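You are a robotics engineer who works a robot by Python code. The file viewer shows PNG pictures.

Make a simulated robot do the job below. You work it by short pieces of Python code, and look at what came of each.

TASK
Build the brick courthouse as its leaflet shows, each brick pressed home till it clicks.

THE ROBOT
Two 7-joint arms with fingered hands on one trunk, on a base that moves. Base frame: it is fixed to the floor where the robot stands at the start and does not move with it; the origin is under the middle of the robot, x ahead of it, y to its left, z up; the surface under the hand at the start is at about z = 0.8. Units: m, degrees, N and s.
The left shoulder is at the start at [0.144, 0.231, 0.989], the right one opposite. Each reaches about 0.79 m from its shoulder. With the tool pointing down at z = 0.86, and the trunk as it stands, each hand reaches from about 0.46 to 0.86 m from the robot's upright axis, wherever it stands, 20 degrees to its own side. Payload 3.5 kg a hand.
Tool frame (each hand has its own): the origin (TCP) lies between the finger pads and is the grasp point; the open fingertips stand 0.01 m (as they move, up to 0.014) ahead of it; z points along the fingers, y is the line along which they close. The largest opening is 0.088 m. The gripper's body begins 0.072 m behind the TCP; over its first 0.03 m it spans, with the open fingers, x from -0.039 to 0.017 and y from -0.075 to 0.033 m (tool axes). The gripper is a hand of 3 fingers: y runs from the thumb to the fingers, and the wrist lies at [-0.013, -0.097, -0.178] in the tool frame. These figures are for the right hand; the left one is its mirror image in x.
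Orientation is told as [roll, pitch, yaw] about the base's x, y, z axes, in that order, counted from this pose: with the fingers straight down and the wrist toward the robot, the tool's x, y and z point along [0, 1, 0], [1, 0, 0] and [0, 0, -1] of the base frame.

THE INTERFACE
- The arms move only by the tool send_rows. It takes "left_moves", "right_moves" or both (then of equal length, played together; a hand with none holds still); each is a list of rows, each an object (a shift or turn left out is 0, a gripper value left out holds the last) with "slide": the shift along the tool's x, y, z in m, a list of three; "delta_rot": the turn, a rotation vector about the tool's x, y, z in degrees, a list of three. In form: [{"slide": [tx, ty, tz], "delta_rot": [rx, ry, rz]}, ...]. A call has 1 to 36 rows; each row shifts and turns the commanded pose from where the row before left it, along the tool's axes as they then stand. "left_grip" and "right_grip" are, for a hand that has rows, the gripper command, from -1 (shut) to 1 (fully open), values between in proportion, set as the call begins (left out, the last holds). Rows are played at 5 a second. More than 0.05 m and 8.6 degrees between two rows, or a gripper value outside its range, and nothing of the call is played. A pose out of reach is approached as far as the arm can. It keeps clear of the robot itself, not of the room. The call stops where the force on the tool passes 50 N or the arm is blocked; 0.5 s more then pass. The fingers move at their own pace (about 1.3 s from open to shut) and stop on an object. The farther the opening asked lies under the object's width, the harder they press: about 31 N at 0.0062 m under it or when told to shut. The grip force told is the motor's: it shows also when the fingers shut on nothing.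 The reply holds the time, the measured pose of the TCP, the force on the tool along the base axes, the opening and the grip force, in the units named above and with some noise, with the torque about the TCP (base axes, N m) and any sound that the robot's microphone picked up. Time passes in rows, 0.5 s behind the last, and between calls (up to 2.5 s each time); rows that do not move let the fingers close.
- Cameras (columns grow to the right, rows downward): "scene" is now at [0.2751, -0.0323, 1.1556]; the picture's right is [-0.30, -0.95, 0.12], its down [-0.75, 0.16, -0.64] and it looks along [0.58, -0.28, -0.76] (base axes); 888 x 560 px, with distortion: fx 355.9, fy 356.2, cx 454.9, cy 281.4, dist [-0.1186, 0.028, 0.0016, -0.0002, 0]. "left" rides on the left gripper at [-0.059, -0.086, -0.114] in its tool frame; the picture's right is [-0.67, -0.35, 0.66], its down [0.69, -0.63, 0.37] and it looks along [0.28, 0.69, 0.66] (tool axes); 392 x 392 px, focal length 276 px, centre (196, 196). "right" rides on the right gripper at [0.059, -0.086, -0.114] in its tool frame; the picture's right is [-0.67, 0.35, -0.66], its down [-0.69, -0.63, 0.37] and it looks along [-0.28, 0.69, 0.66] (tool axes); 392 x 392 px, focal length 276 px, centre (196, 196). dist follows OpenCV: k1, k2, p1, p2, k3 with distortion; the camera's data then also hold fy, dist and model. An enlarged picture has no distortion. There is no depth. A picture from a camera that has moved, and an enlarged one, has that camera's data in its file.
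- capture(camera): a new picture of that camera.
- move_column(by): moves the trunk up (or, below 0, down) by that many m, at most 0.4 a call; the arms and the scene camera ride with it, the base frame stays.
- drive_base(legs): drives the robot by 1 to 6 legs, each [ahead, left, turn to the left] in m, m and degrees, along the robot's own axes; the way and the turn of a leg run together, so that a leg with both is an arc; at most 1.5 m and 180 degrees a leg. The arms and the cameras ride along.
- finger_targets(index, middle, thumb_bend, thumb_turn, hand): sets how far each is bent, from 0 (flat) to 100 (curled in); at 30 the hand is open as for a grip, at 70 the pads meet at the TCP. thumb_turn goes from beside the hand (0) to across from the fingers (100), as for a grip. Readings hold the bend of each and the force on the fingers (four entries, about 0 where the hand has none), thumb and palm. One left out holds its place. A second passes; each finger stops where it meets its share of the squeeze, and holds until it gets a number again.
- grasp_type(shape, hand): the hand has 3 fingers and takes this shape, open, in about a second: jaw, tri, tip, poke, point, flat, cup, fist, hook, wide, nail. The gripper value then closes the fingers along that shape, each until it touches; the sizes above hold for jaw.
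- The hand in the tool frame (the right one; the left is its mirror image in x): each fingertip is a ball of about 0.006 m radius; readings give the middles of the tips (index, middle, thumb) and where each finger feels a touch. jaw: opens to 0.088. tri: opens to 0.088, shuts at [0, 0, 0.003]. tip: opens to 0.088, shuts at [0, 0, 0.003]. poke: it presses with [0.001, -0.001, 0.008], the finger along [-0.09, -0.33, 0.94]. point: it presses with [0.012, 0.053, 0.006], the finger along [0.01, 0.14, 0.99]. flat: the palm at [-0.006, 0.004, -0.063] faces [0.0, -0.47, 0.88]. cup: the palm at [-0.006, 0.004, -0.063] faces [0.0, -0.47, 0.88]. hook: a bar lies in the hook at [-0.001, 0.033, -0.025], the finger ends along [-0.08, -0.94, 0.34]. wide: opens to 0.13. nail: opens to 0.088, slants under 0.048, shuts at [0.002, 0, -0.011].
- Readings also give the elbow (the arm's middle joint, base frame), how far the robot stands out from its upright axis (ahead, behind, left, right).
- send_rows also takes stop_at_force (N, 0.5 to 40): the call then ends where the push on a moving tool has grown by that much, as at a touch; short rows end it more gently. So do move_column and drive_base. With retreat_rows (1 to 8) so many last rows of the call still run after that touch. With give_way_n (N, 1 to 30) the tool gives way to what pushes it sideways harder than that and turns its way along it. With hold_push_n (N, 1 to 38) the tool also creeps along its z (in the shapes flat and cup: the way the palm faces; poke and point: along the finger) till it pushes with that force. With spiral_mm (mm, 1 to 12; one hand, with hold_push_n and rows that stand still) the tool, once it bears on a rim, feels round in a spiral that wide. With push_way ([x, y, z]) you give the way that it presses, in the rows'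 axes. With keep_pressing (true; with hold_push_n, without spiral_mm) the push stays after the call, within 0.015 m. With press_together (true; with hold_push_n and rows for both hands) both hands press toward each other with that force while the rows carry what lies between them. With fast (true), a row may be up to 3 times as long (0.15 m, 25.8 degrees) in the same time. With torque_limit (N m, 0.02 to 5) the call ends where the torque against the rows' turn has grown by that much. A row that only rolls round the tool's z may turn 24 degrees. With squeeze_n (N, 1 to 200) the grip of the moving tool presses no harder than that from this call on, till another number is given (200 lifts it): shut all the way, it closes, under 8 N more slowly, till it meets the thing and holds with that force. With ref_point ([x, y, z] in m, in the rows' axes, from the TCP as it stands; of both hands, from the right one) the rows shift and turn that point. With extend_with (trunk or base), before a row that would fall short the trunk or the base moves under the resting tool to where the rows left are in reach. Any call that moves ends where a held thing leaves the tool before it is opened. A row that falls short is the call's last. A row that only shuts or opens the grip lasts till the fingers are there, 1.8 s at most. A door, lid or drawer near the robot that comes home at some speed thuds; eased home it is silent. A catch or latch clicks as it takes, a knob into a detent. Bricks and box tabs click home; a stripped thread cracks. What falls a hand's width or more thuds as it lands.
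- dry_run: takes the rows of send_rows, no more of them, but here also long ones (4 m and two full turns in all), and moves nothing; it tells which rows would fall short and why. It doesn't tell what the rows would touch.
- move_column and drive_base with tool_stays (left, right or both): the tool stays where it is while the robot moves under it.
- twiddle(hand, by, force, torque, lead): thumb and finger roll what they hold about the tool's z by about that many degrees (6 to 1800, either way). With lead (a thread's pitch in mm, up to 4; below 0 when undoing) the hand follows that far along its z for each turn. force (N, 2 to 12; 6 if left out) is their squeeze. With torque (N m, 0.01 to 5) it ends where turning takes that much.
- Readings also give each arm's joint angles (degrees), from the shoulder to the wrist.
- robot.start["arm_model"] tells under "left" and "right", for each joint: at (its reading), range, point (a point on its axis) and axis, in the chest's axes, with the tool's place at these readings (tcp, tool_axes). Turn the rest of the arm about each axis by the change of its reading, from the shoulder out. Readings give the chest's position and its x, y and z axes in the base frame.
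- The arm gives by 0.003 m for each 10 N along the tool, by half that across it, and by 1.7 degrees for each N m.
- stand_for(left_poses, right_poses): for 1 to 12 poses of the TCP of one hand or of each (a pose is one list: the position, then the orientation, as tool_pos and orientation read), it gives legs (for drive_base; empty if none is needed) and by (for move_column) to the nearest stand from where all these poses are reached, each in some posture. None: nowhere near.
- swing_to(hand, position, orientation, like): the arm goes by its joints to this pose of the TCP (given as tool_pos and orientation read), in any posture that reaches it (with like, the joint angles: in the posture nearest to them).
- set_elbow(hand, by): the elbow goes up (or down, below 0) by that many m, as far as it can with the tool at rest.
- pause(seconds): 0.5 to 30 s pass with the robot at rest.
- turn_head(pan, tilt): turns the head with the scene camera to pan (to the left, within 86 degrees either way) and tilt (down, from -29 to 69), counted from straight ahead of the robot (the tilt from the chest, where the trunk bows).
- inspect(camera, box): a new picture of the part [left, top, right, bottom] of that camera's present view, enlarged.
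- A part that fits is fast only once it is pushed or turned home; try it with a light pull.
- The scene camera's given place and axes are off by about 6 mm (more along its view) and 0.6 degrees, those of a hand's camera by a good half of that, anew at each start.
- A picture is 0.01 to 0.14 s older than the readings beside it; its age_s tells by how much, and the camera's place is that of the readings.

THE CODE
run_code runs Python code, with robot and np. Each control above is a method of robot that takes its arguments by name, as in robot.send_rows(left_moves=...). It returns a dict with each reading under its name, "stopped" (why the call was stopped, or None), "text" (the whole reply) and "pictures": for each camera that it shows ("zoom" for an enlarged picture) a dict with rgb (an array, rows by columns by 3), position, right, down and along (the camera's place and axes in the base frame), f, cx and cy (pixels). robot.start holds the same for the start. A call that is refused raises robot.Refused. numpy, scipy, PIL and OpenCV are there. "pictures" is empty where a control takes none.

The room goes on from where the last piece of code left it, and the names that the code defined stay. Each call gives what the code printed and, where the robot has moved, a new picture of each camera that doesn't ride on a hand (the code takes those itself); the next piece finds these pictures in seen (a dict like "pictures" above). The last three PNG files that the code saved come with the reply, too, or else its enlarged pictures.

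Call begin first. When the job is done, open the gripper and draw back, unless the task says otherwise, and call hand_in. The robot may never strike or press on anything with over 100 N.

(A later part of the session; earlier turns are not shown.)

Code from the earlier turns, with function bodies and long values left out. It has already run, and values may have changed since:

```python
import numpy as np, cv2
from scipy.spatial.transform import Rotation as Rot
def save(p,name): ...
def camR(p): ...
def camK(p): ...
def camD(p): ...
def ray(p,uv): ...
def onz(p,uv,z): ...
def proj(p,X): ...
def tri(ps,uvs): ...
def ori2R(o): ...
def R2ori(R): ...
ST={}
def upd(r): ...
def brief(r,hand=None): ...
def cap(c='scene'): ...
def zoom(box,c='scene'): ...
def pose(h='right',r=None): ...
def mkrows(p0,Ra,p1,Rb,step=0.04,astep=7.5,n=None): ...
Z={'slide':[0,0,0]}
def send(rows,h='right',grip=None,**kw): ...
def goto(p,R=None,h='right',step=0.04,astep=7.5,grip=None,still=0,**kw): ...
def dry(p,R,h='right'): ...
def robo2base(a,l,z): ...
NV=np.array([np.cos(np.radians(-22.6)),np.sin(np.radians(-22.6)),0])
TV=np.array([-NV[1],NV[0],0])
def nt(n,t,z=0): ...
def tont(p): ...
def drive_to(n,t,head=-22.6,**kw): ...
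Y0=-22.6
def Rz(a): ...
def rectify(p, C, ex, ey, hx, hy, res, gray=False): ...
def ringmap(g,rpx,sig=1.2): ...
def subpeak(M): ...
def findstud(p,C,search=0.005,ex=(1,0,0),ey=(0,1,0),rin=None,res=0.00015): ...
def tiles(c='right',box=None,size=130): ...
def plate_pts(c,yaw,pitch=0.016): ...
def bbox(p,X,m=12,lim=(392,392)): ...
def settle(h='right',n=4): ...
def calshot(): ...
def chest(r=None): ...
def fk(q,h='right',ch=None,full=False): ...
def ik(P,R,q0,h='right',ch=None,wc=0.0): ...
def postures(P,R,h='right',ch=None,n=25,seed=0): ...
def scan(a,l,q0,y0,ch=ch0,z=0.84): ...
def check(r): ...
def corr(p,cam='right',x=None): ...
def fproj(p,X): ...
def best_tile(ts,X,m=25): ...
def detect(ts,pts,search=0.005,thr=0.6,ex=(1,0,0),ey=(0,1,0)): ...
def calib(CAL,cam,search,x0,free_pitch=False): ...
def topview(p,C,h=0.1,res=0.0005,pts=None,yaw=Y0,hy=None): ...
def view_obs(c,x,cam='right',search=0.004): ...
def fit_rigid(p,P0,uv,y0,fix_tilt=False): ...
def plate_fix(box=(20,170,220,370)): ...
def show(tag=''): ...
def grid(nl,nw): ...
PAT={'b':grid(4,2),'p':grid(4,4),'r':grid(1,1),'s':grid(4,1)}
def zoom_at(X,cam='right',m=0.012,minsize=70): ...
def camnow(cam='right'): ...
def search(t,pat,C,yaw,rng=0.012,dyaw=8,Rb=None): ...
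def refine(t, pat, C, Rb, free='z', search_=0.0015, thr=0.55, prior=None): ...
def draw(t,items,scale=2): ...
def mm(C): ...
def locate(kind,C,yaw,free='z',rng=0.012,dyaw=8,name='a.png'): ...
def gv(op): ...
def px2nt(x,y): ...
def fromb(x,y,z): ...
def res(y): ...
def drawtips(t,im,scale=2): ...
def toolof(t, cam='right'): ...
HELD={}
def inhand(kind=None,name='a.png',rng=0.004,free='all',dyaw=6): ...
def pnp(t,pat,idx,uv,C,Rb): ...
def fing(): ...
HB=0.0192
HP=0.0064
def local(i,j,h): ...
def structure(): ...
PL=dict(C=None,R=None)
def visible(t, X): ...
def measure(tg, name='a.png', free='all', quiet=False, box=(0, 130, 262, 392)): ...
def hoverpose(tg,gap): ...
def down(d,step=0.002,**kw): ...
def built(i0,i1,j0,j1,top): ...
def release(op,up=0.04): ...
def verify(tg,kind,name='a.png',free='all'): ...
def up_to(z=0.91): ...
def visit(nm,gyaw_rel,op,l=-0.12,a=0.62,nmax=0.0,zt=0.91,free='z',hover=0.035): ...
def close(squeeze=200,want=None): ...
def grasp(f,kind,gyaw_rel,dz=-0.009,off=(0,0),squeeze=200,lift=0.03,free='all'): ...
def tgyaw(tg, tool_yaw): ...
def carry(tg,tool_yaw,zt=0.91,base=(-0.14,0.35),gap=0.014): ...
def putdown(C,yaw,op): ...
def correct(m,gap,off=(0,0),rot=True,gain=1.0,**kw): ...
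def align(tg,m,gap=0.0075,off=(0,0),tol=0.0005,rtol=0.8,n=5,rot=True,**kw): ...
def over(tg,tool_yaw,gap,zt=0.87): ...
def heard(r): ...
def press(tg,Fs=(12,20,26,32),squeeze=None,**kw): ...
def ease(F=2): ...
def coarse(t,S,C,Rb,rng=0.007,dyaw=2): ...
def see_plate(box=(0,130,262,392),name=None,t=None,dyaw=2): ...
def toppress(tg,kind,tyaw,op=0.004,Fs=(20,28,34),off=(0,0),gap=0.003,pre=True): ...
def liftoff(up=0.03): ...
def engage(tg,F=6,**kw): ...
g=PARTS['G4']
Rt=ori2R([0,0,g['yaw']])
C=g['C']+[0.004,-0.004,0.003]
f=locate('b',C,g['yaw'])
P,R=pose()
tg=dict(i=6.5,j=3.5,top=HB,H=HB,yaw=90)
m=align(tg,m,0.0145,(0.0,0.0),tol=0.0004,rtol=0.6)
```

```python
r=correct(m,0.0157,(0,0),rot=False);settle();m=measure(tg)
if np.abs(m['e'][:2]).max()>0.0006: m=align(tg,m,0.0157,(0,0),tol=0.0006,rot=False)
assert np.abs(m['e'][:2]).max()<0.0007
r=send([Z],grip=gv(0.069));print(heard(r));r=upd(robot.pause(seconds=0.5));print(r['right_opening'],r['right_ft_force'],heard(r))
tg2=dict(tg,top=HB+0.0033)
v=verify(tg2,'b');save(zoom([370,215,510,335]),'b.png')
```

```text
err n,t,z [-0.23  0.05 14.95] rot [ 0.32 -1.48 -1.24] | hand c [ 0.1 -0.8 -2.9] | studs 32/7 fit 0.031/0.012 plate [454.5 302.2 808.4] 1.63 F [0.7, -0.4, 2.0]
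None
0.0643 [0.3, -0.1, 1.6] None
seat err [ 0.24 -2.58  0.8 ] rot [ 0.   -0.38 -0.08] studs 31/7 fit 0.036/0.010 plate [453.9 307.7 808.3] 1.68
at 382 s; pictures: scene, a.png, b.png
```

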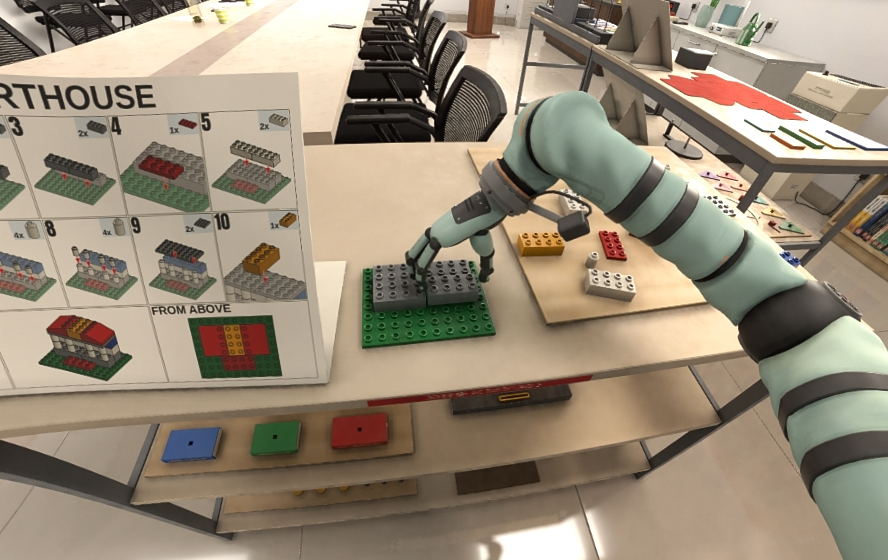

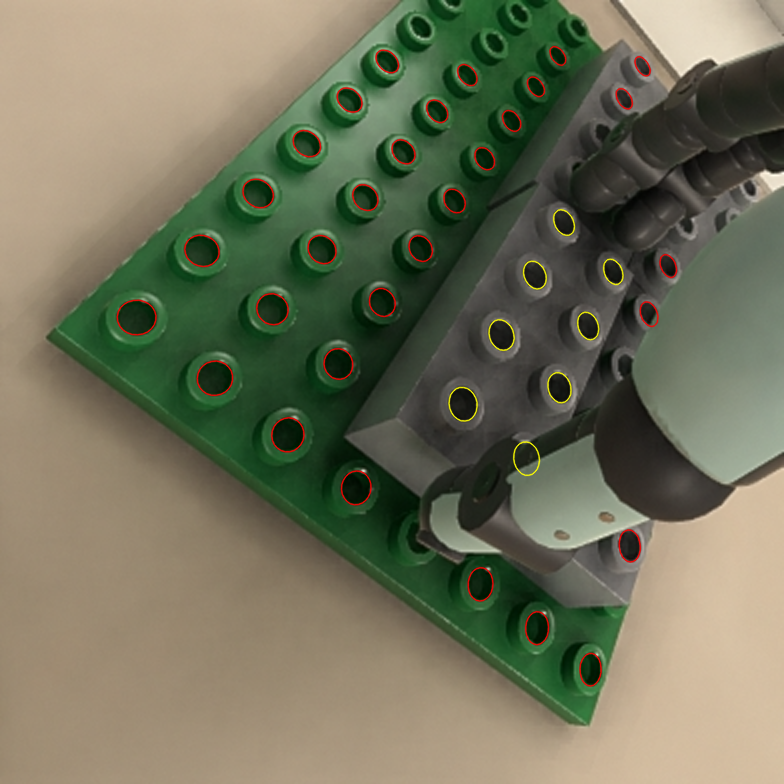

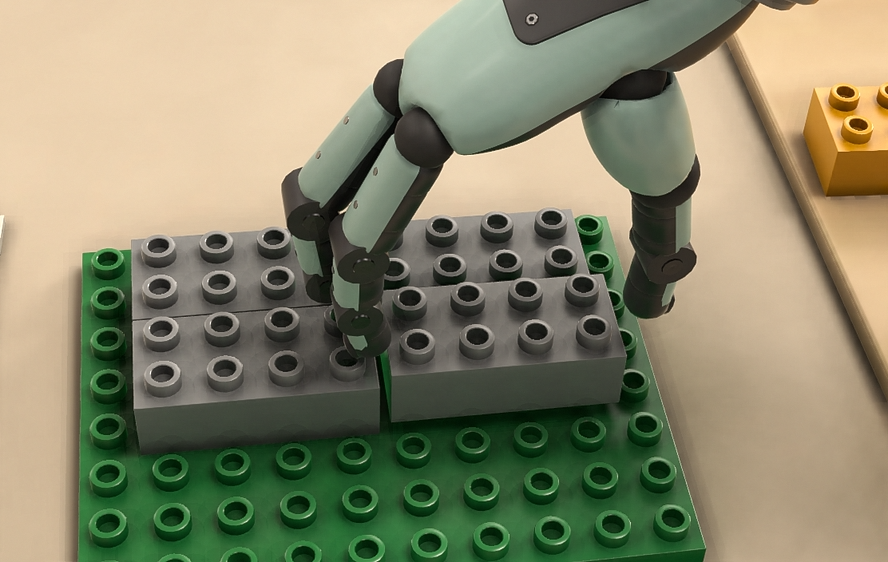

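```python
liftoff(0.03)
Rt=ori2R([0,0,PLyaw+90]) if 'PLyaw' in globals() else None
def plyaw(): return np.degrees(np.arctan2(PL['R'][1,0],PL['R'][0,0]))
def platept(i,j,h): return PL['C']+PL['R']@local(i,j,h)
Rt=ori2R([0,0,plyaw()+90])
X=platept(8.5,3.5,HB+0.0043-0.007)-PL['R'][:,1]*(0.0026+0.014+0.008)
check(goto([X[0],X[1],pose()[0][2]],Rt,grip=gv(0.004),still=3,squeeze_n=200))
r=check(goto(X,Rt,step=0.005,stop_at_force=3));settle()
def see_part(tg,kind,box=(0,60,300,360),rng=0.005,name='a.png',free='all'):
    fp=see_plate(box);pat=PAT[kind]
    T=fp['C']+fp['R']@local(tg['i'],tg['j'],tg['top']);RT=fp['R']@Rz(tg['yaw'])
    t=zoom_at(pat@RT.T+T,m=0.012);s,C1,R1=search(t,pat,T,0,rng,6,Rb=RT);fb=refine(t,pat,C1,R1,free)
    e=fp['R'].T@(fb['C']-T);er=np.degrees(Rot.from_matrix(fp['R'].T@fb['R']@RT.T@fp['R']).as_rotvec())
    P,R=toolof(fp['t'])
    print(f"part err {(e*1000).round(2)} rot {er.round(2)} studs {len(fp['k'])}/{len(fb['k'])} fit {fp['err']:.3f}/{fb['err']:.3f} plate {mm(fp['C'])} {fp['yaw']-Y0:.2f} tcp rel {(fp['R'].T@(P-T)*1000).round(1)} F {ST['right_ft_force']}")
    save(draw(fp['t'],[(fp['S'][fp['k']],fp['C'],fp['R'],(255,0,0)),(pat,fb['C'],fb['R'],(255,255,0))]),name)
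    return dict(e=e,er=er,fb=fb,fp=fp,P=P,R=R)
v=see_part(tg2,'b');save(zoom([390,225,530,345]),'b.png')
```

```text
lifted [-0.1, -0.7, 0.0] None
t=388.5 stop=stopped in row 9 (right hand): the force on the tool changed by as much as was asked; the commanded pose now lies on the row's line, as far along as the tool got
 left: pos=[0.4562, 0.621, 1.1253] ori=[0.2, -0.3, -7.1] F=[0.1, 0.5, -0.4] M=[0.0, -0.02, 0.0] open=0.0877 gf=0.0
 right: pos=[0.5057, 0.0299, 0.8293] ori=[0.1, 0.1, 69.3] F=[-0.4, 0.0, 0.5] M=[0.01, -0.03, -0.03] open=0.0041 gf=0.0
  >right joints allow a turn about the tool's z of: [140.0, -40.0]
  >stopped in row 9 (right hand): the force on the tool changed by as much as was asked; the commanded pose now lies on the row's line, as far along as the tool got
Traceback (most recent call last):
  File "code77", line 8, in <module>
    r=check(goto(X,Rt,step=0.005,stop_at_force=3));settle()
  File "code31", line 5, in check
    brief(r); raise RuntimeError('move fell short / stopped')
              ^^^^^^^^^^^^^^^^^^^^^^^^^^^^^^^^^^^^^^^^^^^^^^^
RuntimeError: move fell short / stopped
at 388 s; pictures: scene
```

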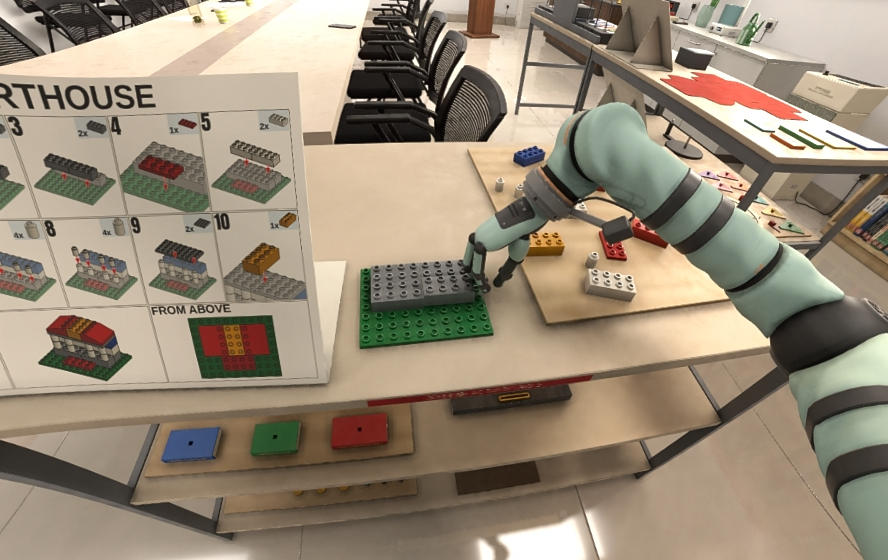

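```python
def see_part(tg,kind,box=(0,60,300,360),rng=0.005,name='a.png',free='all'):
    fp=see_plate(box);pat=PAT[kind]
    T=fp['C']+fp['R']@local(tg['i'],tg['j'],tg['top']);RT=fp['R']@Rz(tg['yaw'])
    t=zoom_at(pat@RT.T+T,m=0.012);s,C1,R1=search(t,pat,T,0,rng,6,Rb=RT);fb=refine(t,pat,C1,R1,free)
    e=fp['R'].T@(fb['C']-T);er=np.degrees(Rot.from_matrix(fp['R'].T@fb['R']@RT.T@fp['R']).as_rotvec())
    P,R=toolof(fp['t'])
    print(f"part err {(e*1000).round(2)} rot {er.round(2)} studs {len(fp['k'])}/{len(fb['k'])} fit {fp['err']:.3f}/{fb['err']:.3f} plate {mm(fp['C'])} {fp['yaw']-Y0:.2f} tcp rel {(fp['R'].T@(P-T)*1000).round(1)} F {ST['right_ft_force']}")
    save(draw(fp['t'],[(fp['S'][fp['k']],fp['C'],fp['R'],(255,0,0)),(pat,fb['C'],fb['R'],(255,255,0))]),name)
    return dict(e=e,er=er,fb=fb,fp=fp,P=P,R=R)
save(zoom([390,225,530,345]),'b.png');v=see_part(tg2,'b')
```

```text
part err [0.26 0.09 0.18] rot [ 0.57  0.02 -0.55] studs 37/2 fit 0.036/0.000 plate [453.3 310.6 808. ] 1.58 tcp rel [ -1.4 -58.6  -1.5] F [-0.4, 0.0, 0.5]
at 388 s; pictures: b.png, a.png
```

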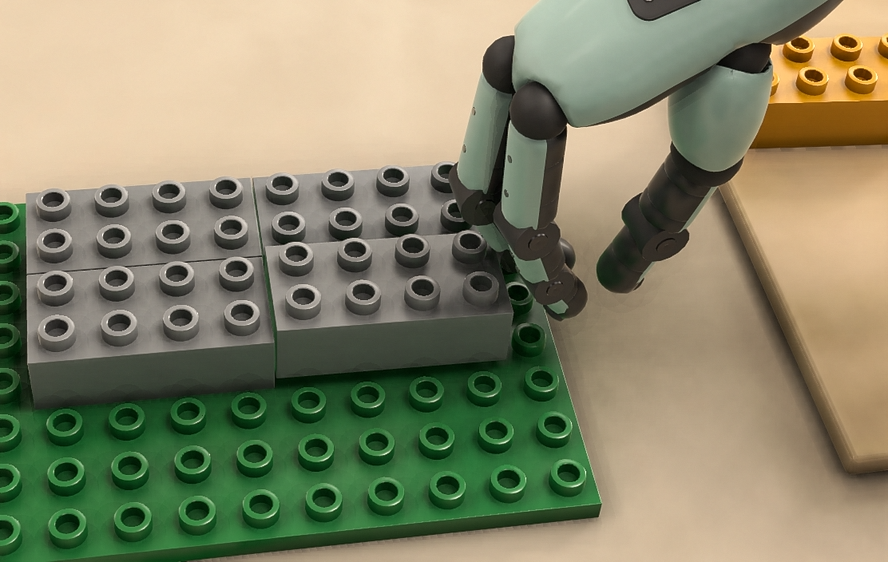

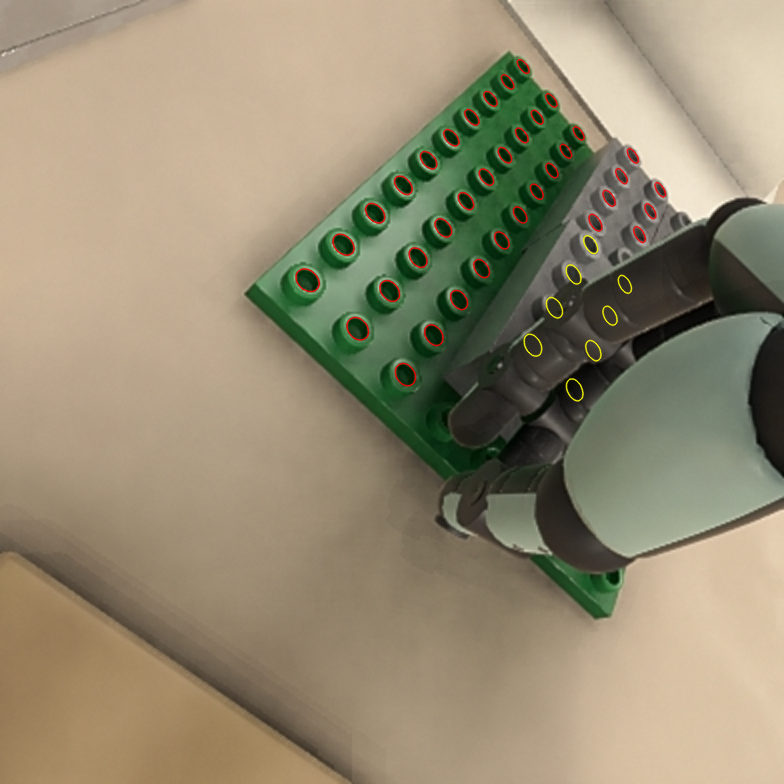

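```python
P,R=pose();check(goto(P-0.004*TV+[0,0,0.004]));check(goto(pose()[0]+[0,0,0.03]))
ok=toppress(tg,'b',90,Fs=(22,28,34))
liftoff(0.03);r=send([Z],grip=gv(0.06))
if ok: built(5,8,3,4,HB)
v=verify(tg,'b');save(zoom([345,225,505,350]),'b.png')
```

```text
touch at 11.98964726754259 [-1.9, 0.3, 3.3] True
press 22 [0.1, 4.0, 19.7] [454.6 281.5 840.3] None HEARD None
   tips [[7.2, 4.7, 2.8], [-7.8, 4.8, 1.4], [0.1, -4.4, 1.2]] forces [19.5, 0.0, 0.0, 0.0, 0.0, 0.0] open 0.004 gf 0.1 ['right_touch: [[0.0073, 0.006, 0.0091], -, -]']
press 28 [-2.1, -1.5, 29.4] [454.8 280.1 840.1] None HEARD click
   tips [[7.3, 6.5, 3.3], [-7.8, 7.4, 3.4], [-0.2, -10.5, 3.3]] forces [10.3, 7.3, 0.0, 0.0, 12.9, 0.0] open 0.004 gf 0.0 ['right_touch: [[0.0056, 0.0083, 0.0098], [-0.009, 0.0072, 0.0102], [-0.0046, -0.0111, 0.0097]]']
lifted [0.1, 0.5, -0.1] None
seat err [-0.04 -0.06  0.11] rot [-0.06 -0.16 -0.08] studs 48/7 fit 0.038/0.004 plate [453.4 310.8 808.8] 1.69
at 400 s; pictures: scene, a.png, b.png
```

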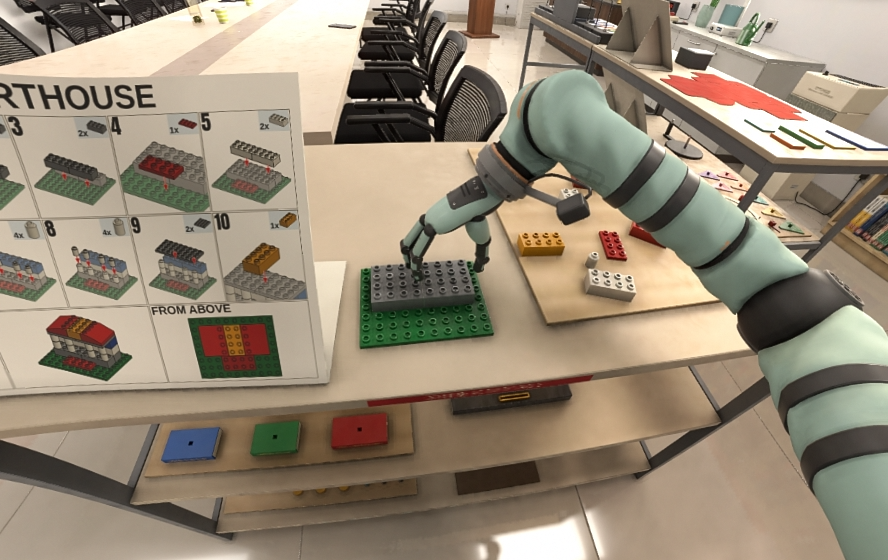

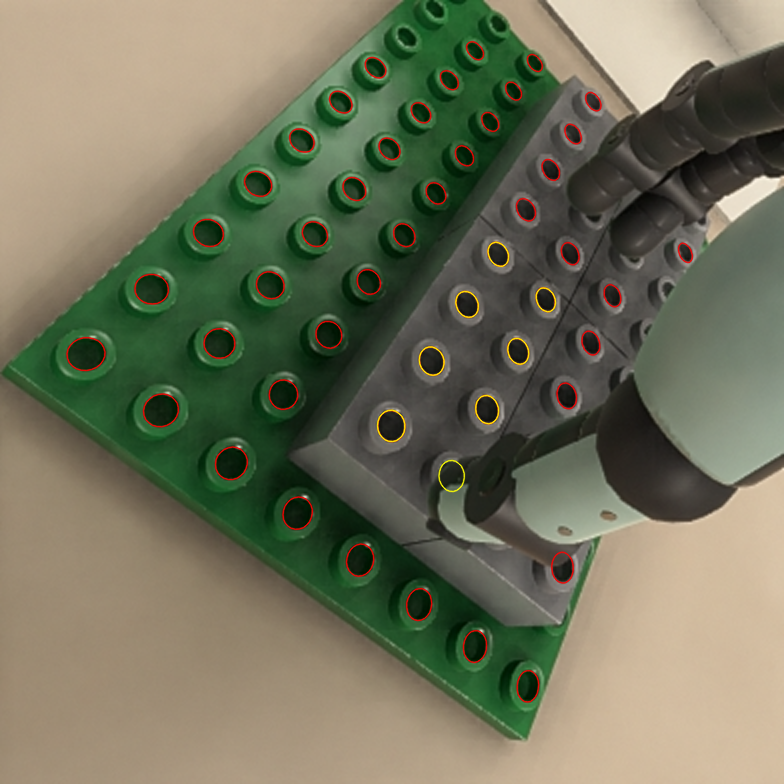

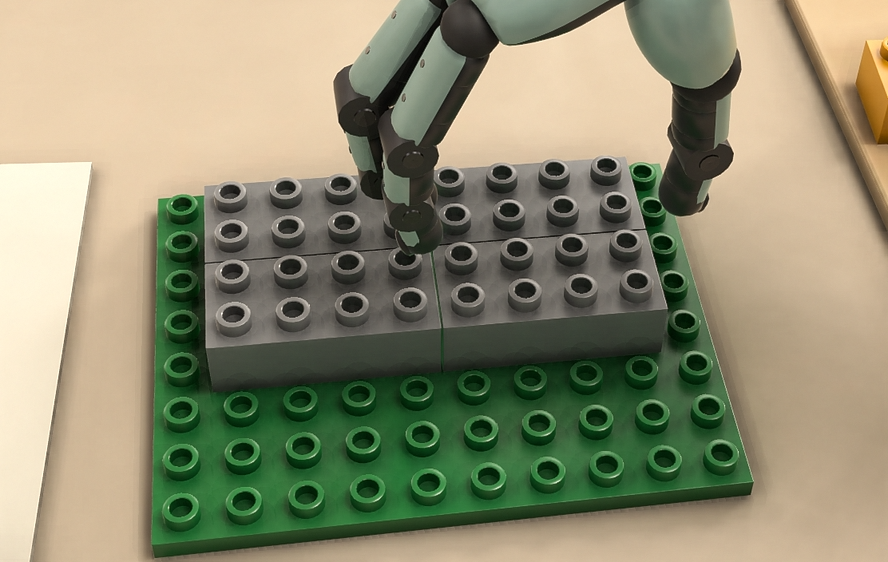

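```python
f=visit('RP',0,0.078,hover=0.02)
t=f['t'];print(ST['right_tool_pos'])
```

```text
base n,t [-0.087   0.1238] -22.2 None
[109.3, 60.2, -73.2, 108.3, 94.9, -104.8, 119.1]
part [533.5  -0.2 815.8] yaw -12.49 n 8 err 0.019 0.07 score 6.19
[0.4879, -0.2045, 0.8492]
at 408 s; pictures: scene, a.png
```

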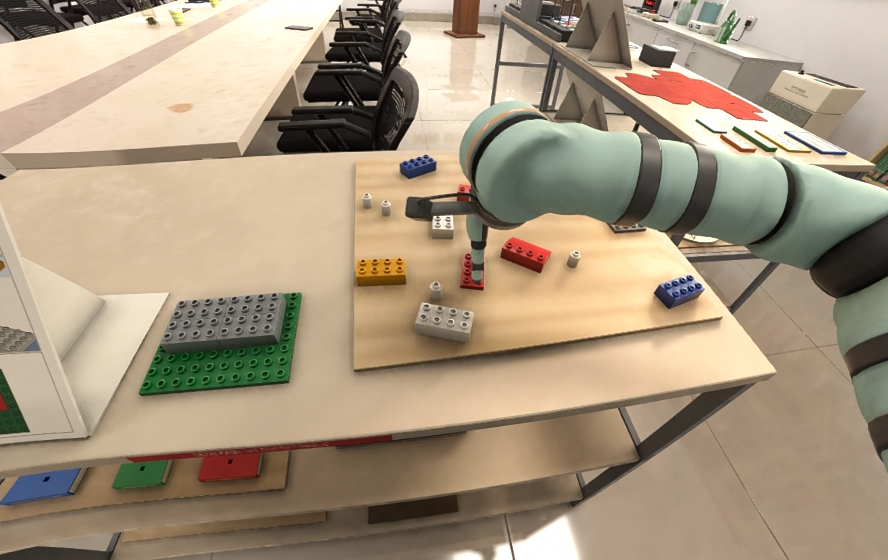

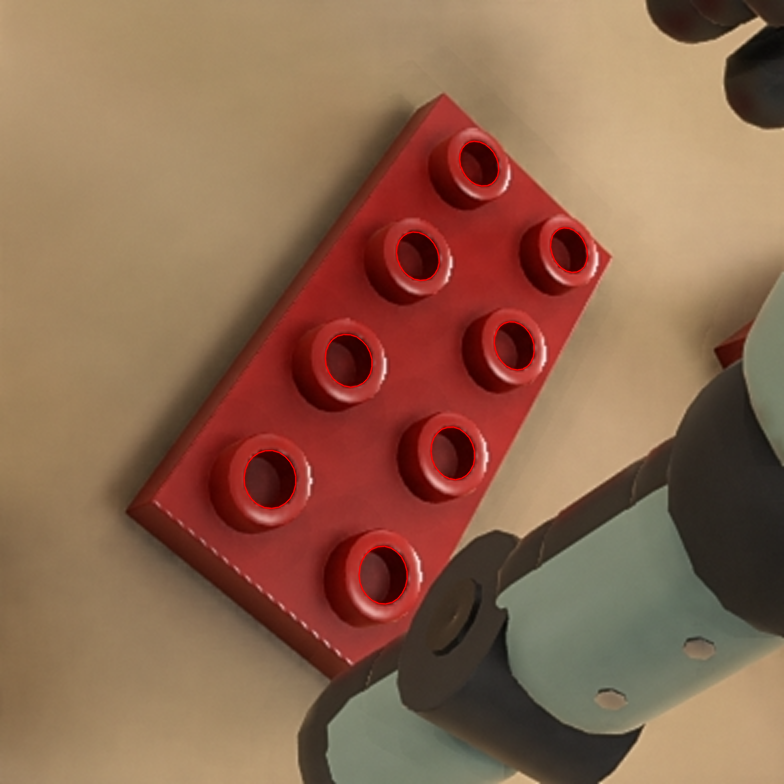

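```python
def grasp_low(f,kind,gyaw_rel,off=(0,0),squeeze=7,op=0.074):
    C=f['C'];Rt=ori2R([0,0,f['yaw']+gyaw_rel]);G=C+f['R']@np.array([off[0],off[1],0])
    check(goto([G[0],G[1],C[2]+0.016],Rt,grip=gv(op)));settle()
    f2=locate(kind,C,f['yaw'],'z',rng=0.004,dyaw=3);C=f2['C'];G=C+f2['R']@np.array([off[0],off[1],0])
    Rt=ori2R([0,0,f2['yaw']+gyaw_rel]);P,R=toolof(f2['t'])
    r=check(send(mkrows(P,R,[G[0],G[1],P[2]-0.004],Rt,0.01)))
    r=goto(G-[0,0,0.004],Rt,step=0.003,stop_at_force=3);P,_=pose();print('at',mm(P),'studtop',mm(G),r['stopped'] is not None,r['right_ft_force']);fing()
    r=send([Z]*3,hold_push_n=1.5);print(mm(pose()[0]),r['right_ft_force'])
    close(squeeze)
    P,R=pose();HELD.update(kind=kind,c=R.T@(C-P),R=R.T@f2['R']);print(mm(P))
    r=goto(P+[0,0,0.02],step=0.004);brief(r,'right');fing()
    return inhand(rng=0.006,dyaw=10)
fh=grasp_low(f,'b',0,off=(0,0.0015))
save(zoom([430,215,520,305]),'b.png')
```

```text
part [534.   -0.7 816.4] yaw -12.43 n 7 err 0.025 0.05 score 5.6
at [533.8   0.9 815.9] studtop [534.3   0.8 816.4] False [-1.3, 0.3, 17.1]
   tips [[7.1, 42.9, 3.2], [-7.2, 45.2, 2.9], [0.1, -44.0, 2.3]] forces [0.1, 0.0, 0.1, 0.1, 0.0, 0.1] open 0.0733 gf 0.1 []
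[533.4   0.9 817.3] [-0.7, 0.1, 4.2]
closed 0 0.0474 7.5 [0.4, 0.0, 5.2]
[534.    0.8 818.8]
t=416.4 stop=None
 right: pos=[0.4926, -0.2055, 0.8378] ori=[-0.3, 0.0, -35.2] F=[0.0, 0.2, 1.3] M=[0.0, -0.01, -0.02] open=0.0472 gf=6.7
  >right joints allow a turn about the tool's z of: [80.0, -140.0]
   tips [[7.8, 29.6, 2.9], [-7.2, 31.0, 3.4], [-0.8, -31.6, 2.5]] forces [2.8, 3.8, 0.0, 0.0, 7.1, 0.0] open 0.0472 gf 6.7 ['right_touch: [[0.009, 0.0288, 0.0062], [-0.0038, 0.0313, 0.0094], [-0.002, -0.0305, 0.0056]]']
in hand c [-1.07  0.8   3.79] tilt [ 1.35 -0.08] yaw -11.76 n 7 err 0.01 0.03
at 416 s; pictures: scene, a.png, b.png
```

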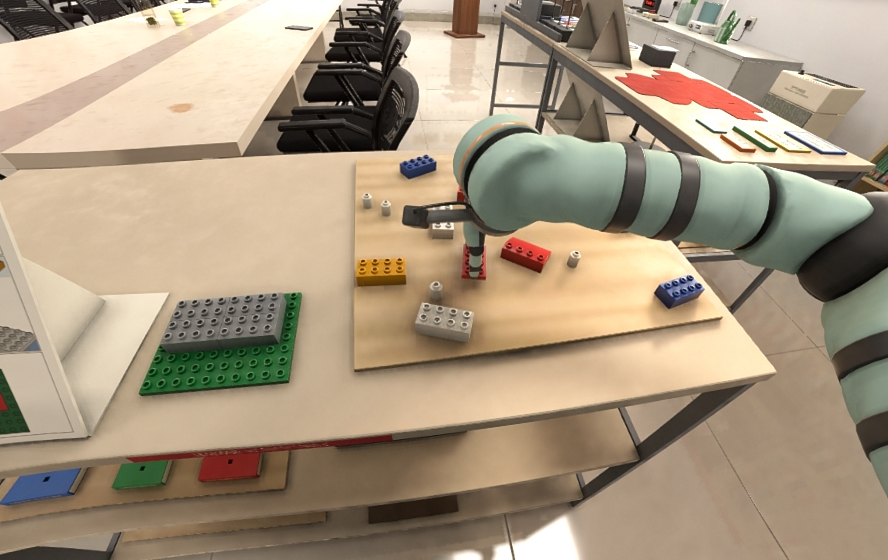

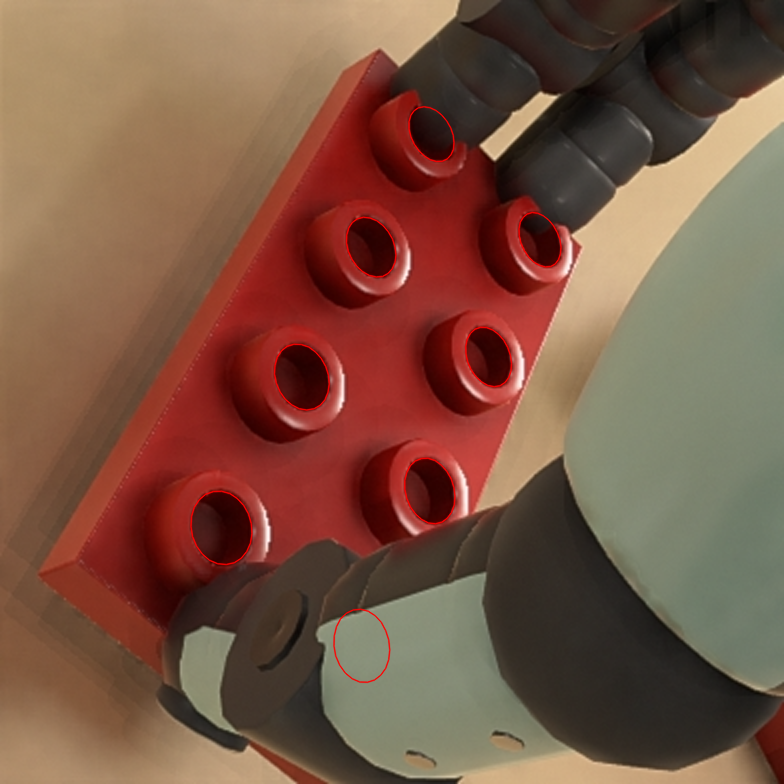

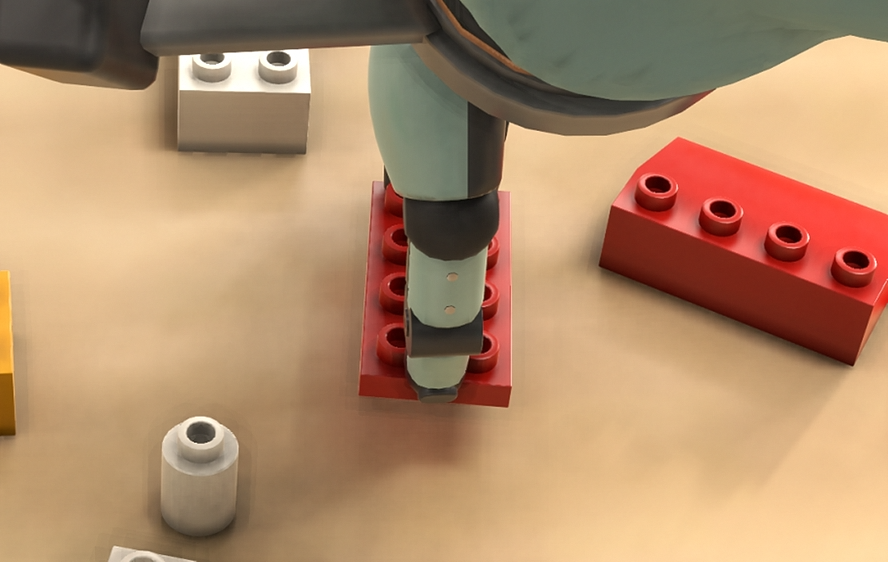

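```python
for k in range(3):
    upd(robot.pause(seconds=2));fh=inhand()
fing()
```

```text
in hand c [-1.04  0.76  3.73] tilt [ 1.4  -0.09] yaw -11.72 n 7 err 0.009 0.03
in hand c [-1.12  0.89  3.9 ] tilt [ 1.3 -0. ] yaw -11.7 n 7 err 0.009 0.02
in hand c [-1.05  0.78  3.74] tilt [ 1.38 -0.09] yaw -11.72 n 7 err 0.008 0.03
   tips [[7.8, 29.6, 2.9], [-7.2, 31.0, 3.4], [-0.8, -31.6, 2.5]] forces [2.8, 3.8, 0.0, 0.0, 7.2, 0.1] open 0.0472 gf 6.5 ['right_touch: [[0.0087, 0.0286, 0.0059], [-0.0039, 0.0311, 0.0096], [-0.0009, -0.0302, 0.0048]]']
at 422 s; pictures: scene, a.png
```

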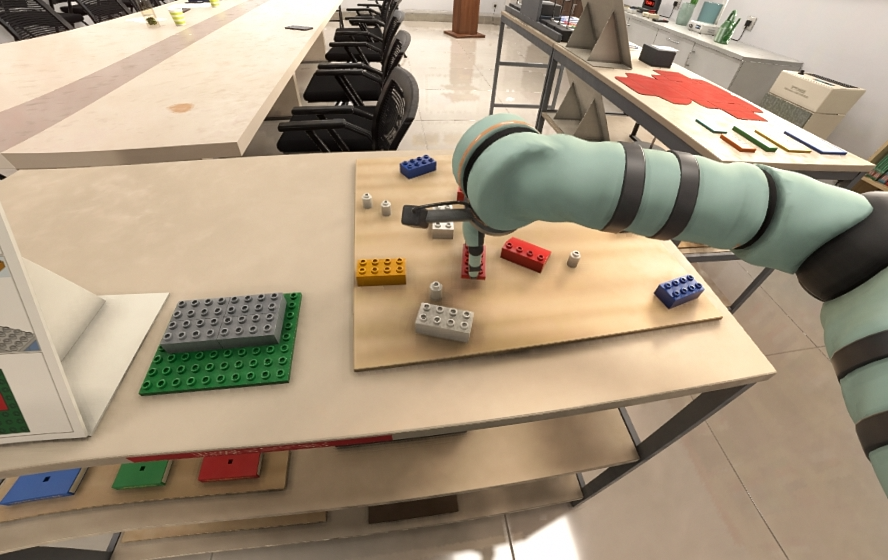

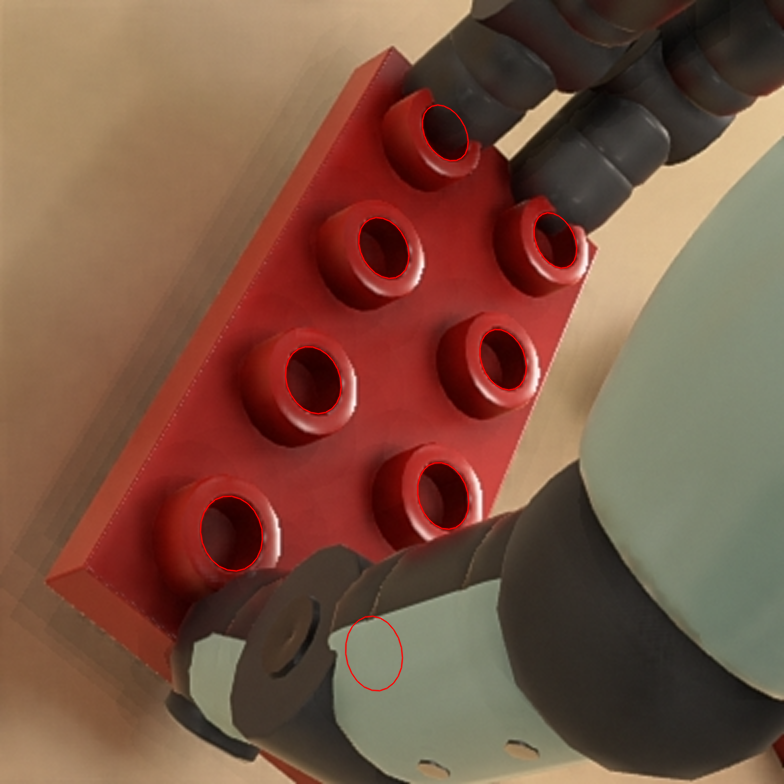

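```python
tg=dict(i=4.5,j=1.5,top=HP,H=HP,yaw=90)
m=carry(tg,90,zt=0.875,gap=0.03)
m=align(tg,m,0.011,(-0.003,0),tol=0.001,n=2)
m=align(tg,m,0.007,(-0.0002,0.0))
save(zoom([360,240,500,350]),'b.png')
```

```text
base n,t [-0.1421  0.3443] -22.1 None
[92.9, 50.9, -49.0, 94.4, 128.2, -87.6, -3.6]
err n,t,z [-0.6  -0.36 31.5 ] rot [ 0.29  0.32 -0.11] | hand c [-1.1  1.1  4.2] | studs 28/7 fit 0.028/0.012 plate [454.4 310.9 809.3] 1.68 F [0.1, 0.6, 0.1]
err n,t,z [-3.71 -0.5  10.25] rot [-0.37  0.33 -0.16] | hand c [-1.1  1.   4.1] | studs 20/7 fit 0.035/0.013 plate [454.  310.4 809.3] 1.74 F [-0.1, -0.6, -0.3]
err n,t,z [-0.35  0.51  6.64] rot [ 0.18 -0.13 -0.08] | hand c [-1.1  1.1  4.2] | studs 21/7 fit 0.025/0.011 plate [453.3 310.8 809.2] 1.62 F [-0.9, 0.9, -1.5]
err n,t,z [-0.39  0.36  7.03] rot [ 0.16 -0.26 -0.1 ] | hand c [-1.2  1.1  4.3] | studs 21/7 fit 0.028/0.006 plate [453.3 310.8 809.2] 1.63 F [0.3, 0.5, -0.1]
at 437 s; pictures: scene, a.png, b.png
```

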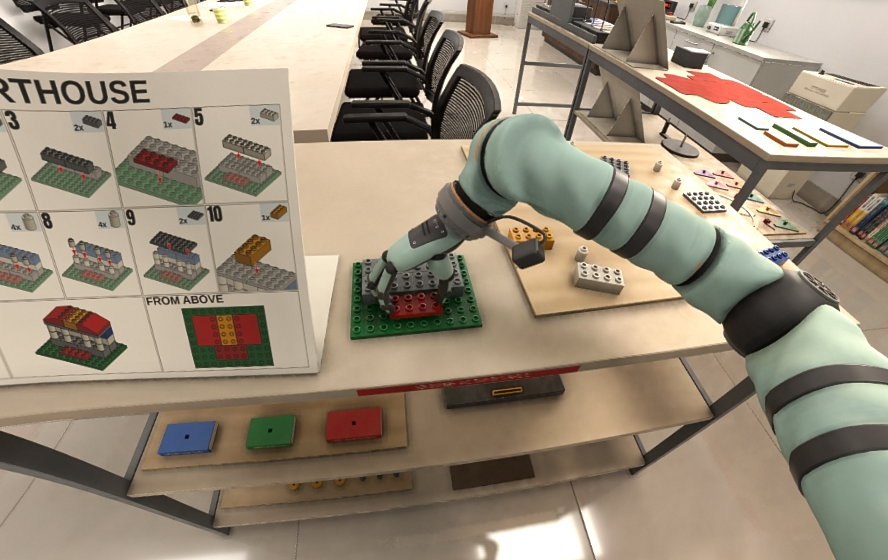

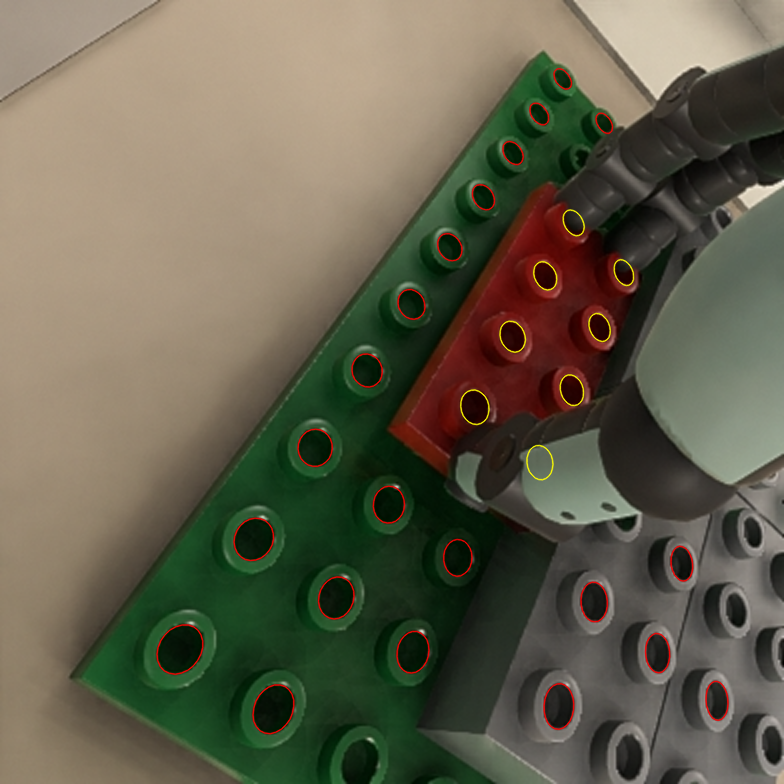

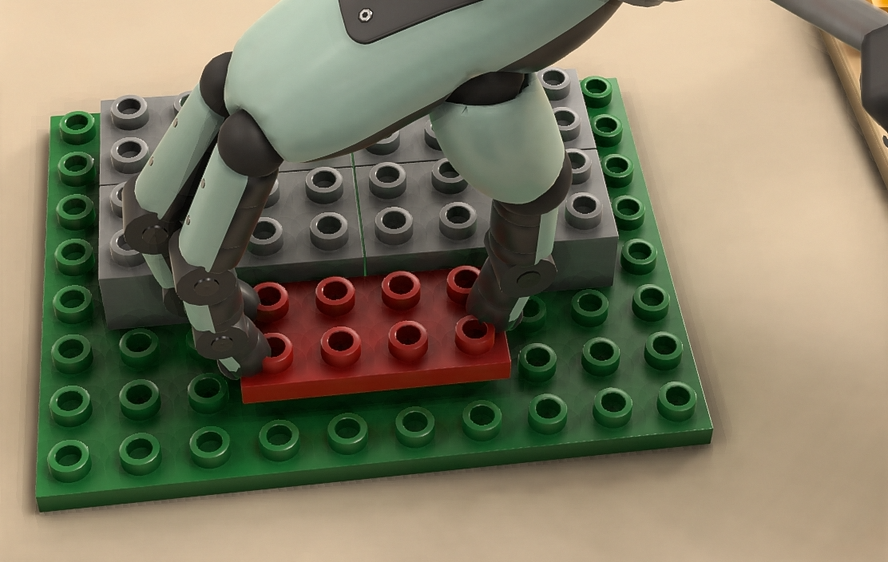

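```python
m,ok=engage(tg,5);print(ok);fing()
```

```text
touch True [1.5, 0.7, 1.3] None
push [1.7, 0.9, 6.5] None
err n,t,z [0.36 0.57 2.74] rot [ 0.27 -0.17 -0.15] | hand c [-1.4  1.3  4.2] | studs 20/7 fit 0.032/0.012 plate [454.9 311.8 809.4] 1.64 F [1.7, 0.9, 6.5]
True
   tips [[7.8, 29.6, 2.9], [-7.2, 31.0, 3.4], [0.4, -30.8, 2.2]] forces [3.6, 4.9, 0.0, 0.0, 9.3, 0.0] open 0.047 gf 6.6 ['right_touch: [[0.0077, 0.0294, 0.0052], [-0.0082, 0.0311, 0.0091], [-0.002, -0.0306, 0.0052]]']
at 439 s; pictures: scene, a.png
```

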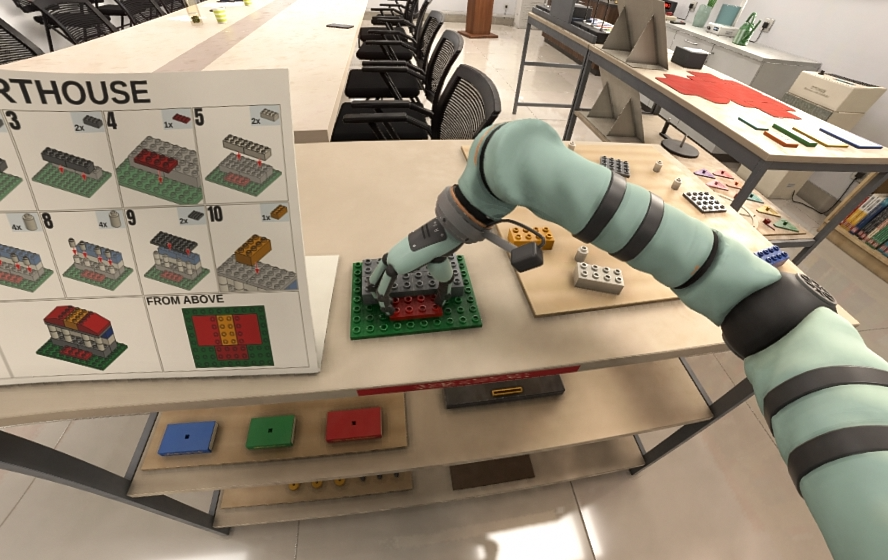

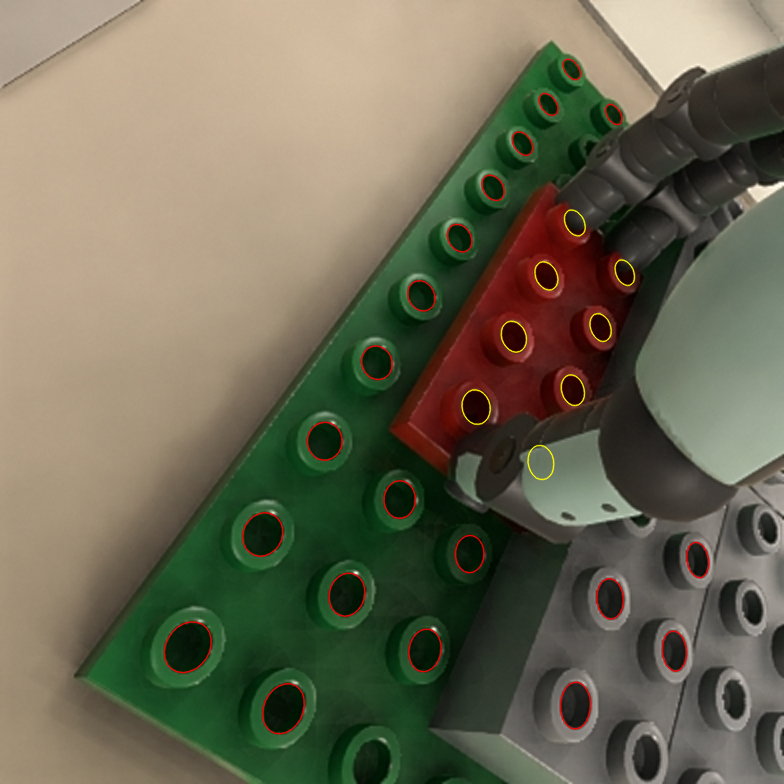

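```python
ease(1);release(0.072,0.035)
v=see_part(dict(tg,top=HP+0.003),'b',box=(0,130,262,392))
assert np.abs(v['e']).max()<0.001
ok=toppress(tg,'b',90,Fs=(22,28,34),off=(-0.0015,0))
liftoff(0.035);r=send([Z],grip=gv(0.06))
if ok: built(3,6,1,2,HP)
v=verify(tg,'b');save(zoom([340,225,500,350]),'b.png')
```

```text
eased [0.8, 0.7, 0.9] None
F before release [-0.4, -0.3, 1.6]
opened 0.0734 [-0.6, 0.2, 0.2] None
lifted [0.4, -0.9, -0.3] None
part err [0.14 0.2  0.04] rot [0.3  0.07 0.08] studs 35/7 fit 0.037/0.008 plate [453.6 310.8 811.5] 1.94 tcp rel [-1.6 -0.8 37.7] F [0.4, -0.9, -0.3]
touch at 10.043722290105418 [0.7, 0.1, -1.3] True
press 22 [1.5, -1.8, 23.3] [419.2 312.3 827.2] None HEARD None
   tips [[7.1, 4.6, 2.8], [-7.0, 5.6, 2.8], [-1.2, -6.8, 3.1]] forces [11.2, 8.1, 0.1, 0.0, 6.6, 0.0] open 0.0018 gf 0.2 ['right_touch: [[0.0057, 0.0063, 0.0088], [-0.0101, 0.0051, 0.0091], [-0.0021, -0.0094, 0.0093]]']
press 28 [0.3, -6.8, 30.4] [420.2 311.9 827.4] None HEARD None
   tips [[6.8, 8.2, 4.8], [-7.5, 8.3, 4.4], [0.5, -13.5, 3.3]] forces [18.7, 11.3, 0.0, 0.1, 0.3, 0.0] open 0.0031 gf 0.0 ['right_touch: [[0.0072, 0.0099, 0.0098], [-0.0099, 0.0087, 0.0101], -]']
press 34 [1.7, -1.0, 35.4] [419.  313.5 824.7] None HEARD click
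   tips [[8.7, 9.9, 4.8], [-6.3, 6.6, 2.0], [-0.3, -11.6, 3.4]] forces [1.1, 28.9, 0.1, 0.0, 14.0, 0.1] open 0.0038 gf 0.0 ['right_touch: [[0.0083, 0.0073, 0.0078], [-0.009, 0.0047, 0.0087], [-0.0008, -0.0132, 0.0097]]']
lifted [0.4, -0.2, 0.2] None
seat err [ 0.43  0.75 -1.14] rot [ 0.68 -0.09  0.17] studs 39/7 fit 0.031/0.008 plate [454.8 312.6 808. ] 1.92
at 459 s; pictures: scene, a.png, b.png
```

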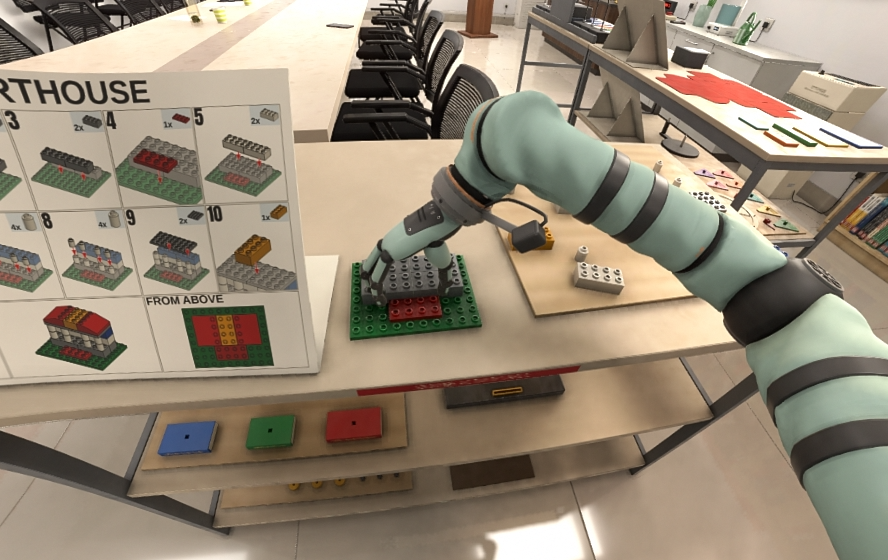

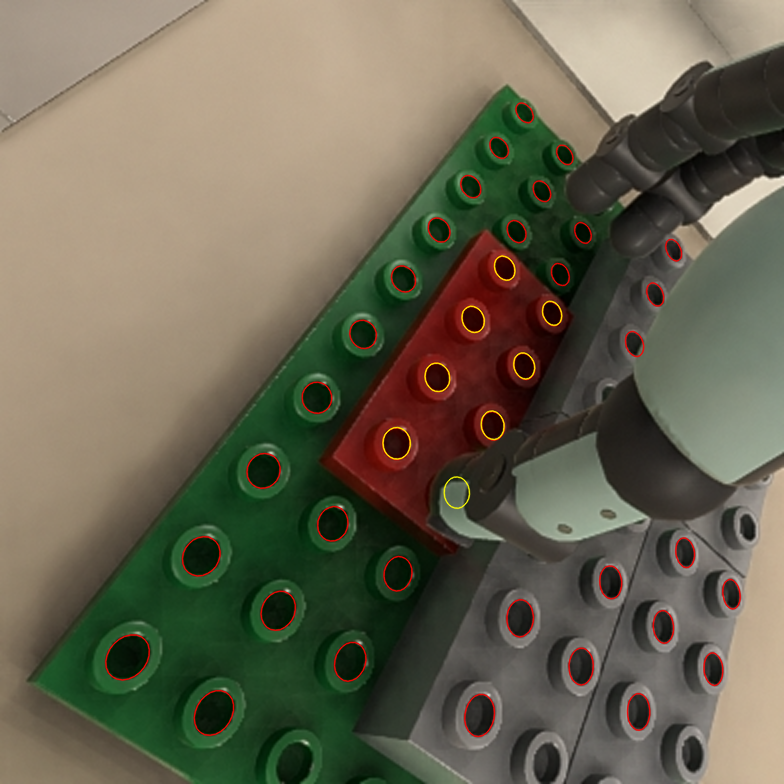

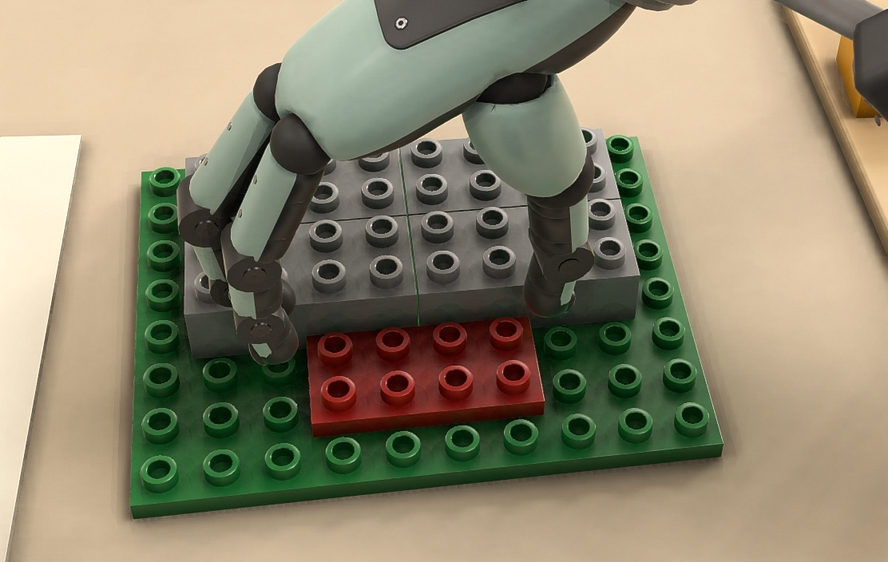

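```python
def slide_plate(i,j,top,d,tyaw=90,F=4):
    T=platept(i,j,top);Rt=ori2R([0,0,plyaw()+tyaw])
    check(goto([T[0],T[1],max(pose()[0][2],T[2]+0.025)],Rt,grip=gv(0.02),still=3,squeeze_n=200));check(goto(T+[0,0,0.017],Rt))
    r=down(0.012,0.001,stop_at_force=3);P,R=pose()
    r=send([Z]*2+mkrows(P,R,P+d,R,0.003)+[Z],hold_push_n=F);print(r['right_ft_force'],r['stopped'],mm(pose()[0])-mm(P))
    liftoff(0.03);PL['C']=PL['C']+d;send([Z],grip=gv(0.06));settle();fp=see_plate(name='b.png',dyaw=5);print(mm(fp['C']),fp['yaw']-Y0,len(fp['k']),fp['err'])
slide_plate(4.5,3.5,HB,-0.022*TV)
f=visit('W2',0,0.078)
```

```text
[0.9, 1.6, 3.0] None [ -1.4 -19.5   0.5]
lifted [0.1, -0.4, 0.7] None
[454.5 288.1 808.3] 3.1194636566936964 54 0.02754214643823893
base n,t [-0.0019  0.1484] -22.7 None
[111.4, 59.7, -74.3, 103.1, 94.0, -96.8, 105.5]
part [640.3  28.7 829.5] yaw -5.81 n 7 err 0.023 0.04 score 5.56
at 477 s; pictures: scene, b.png, a.png
```

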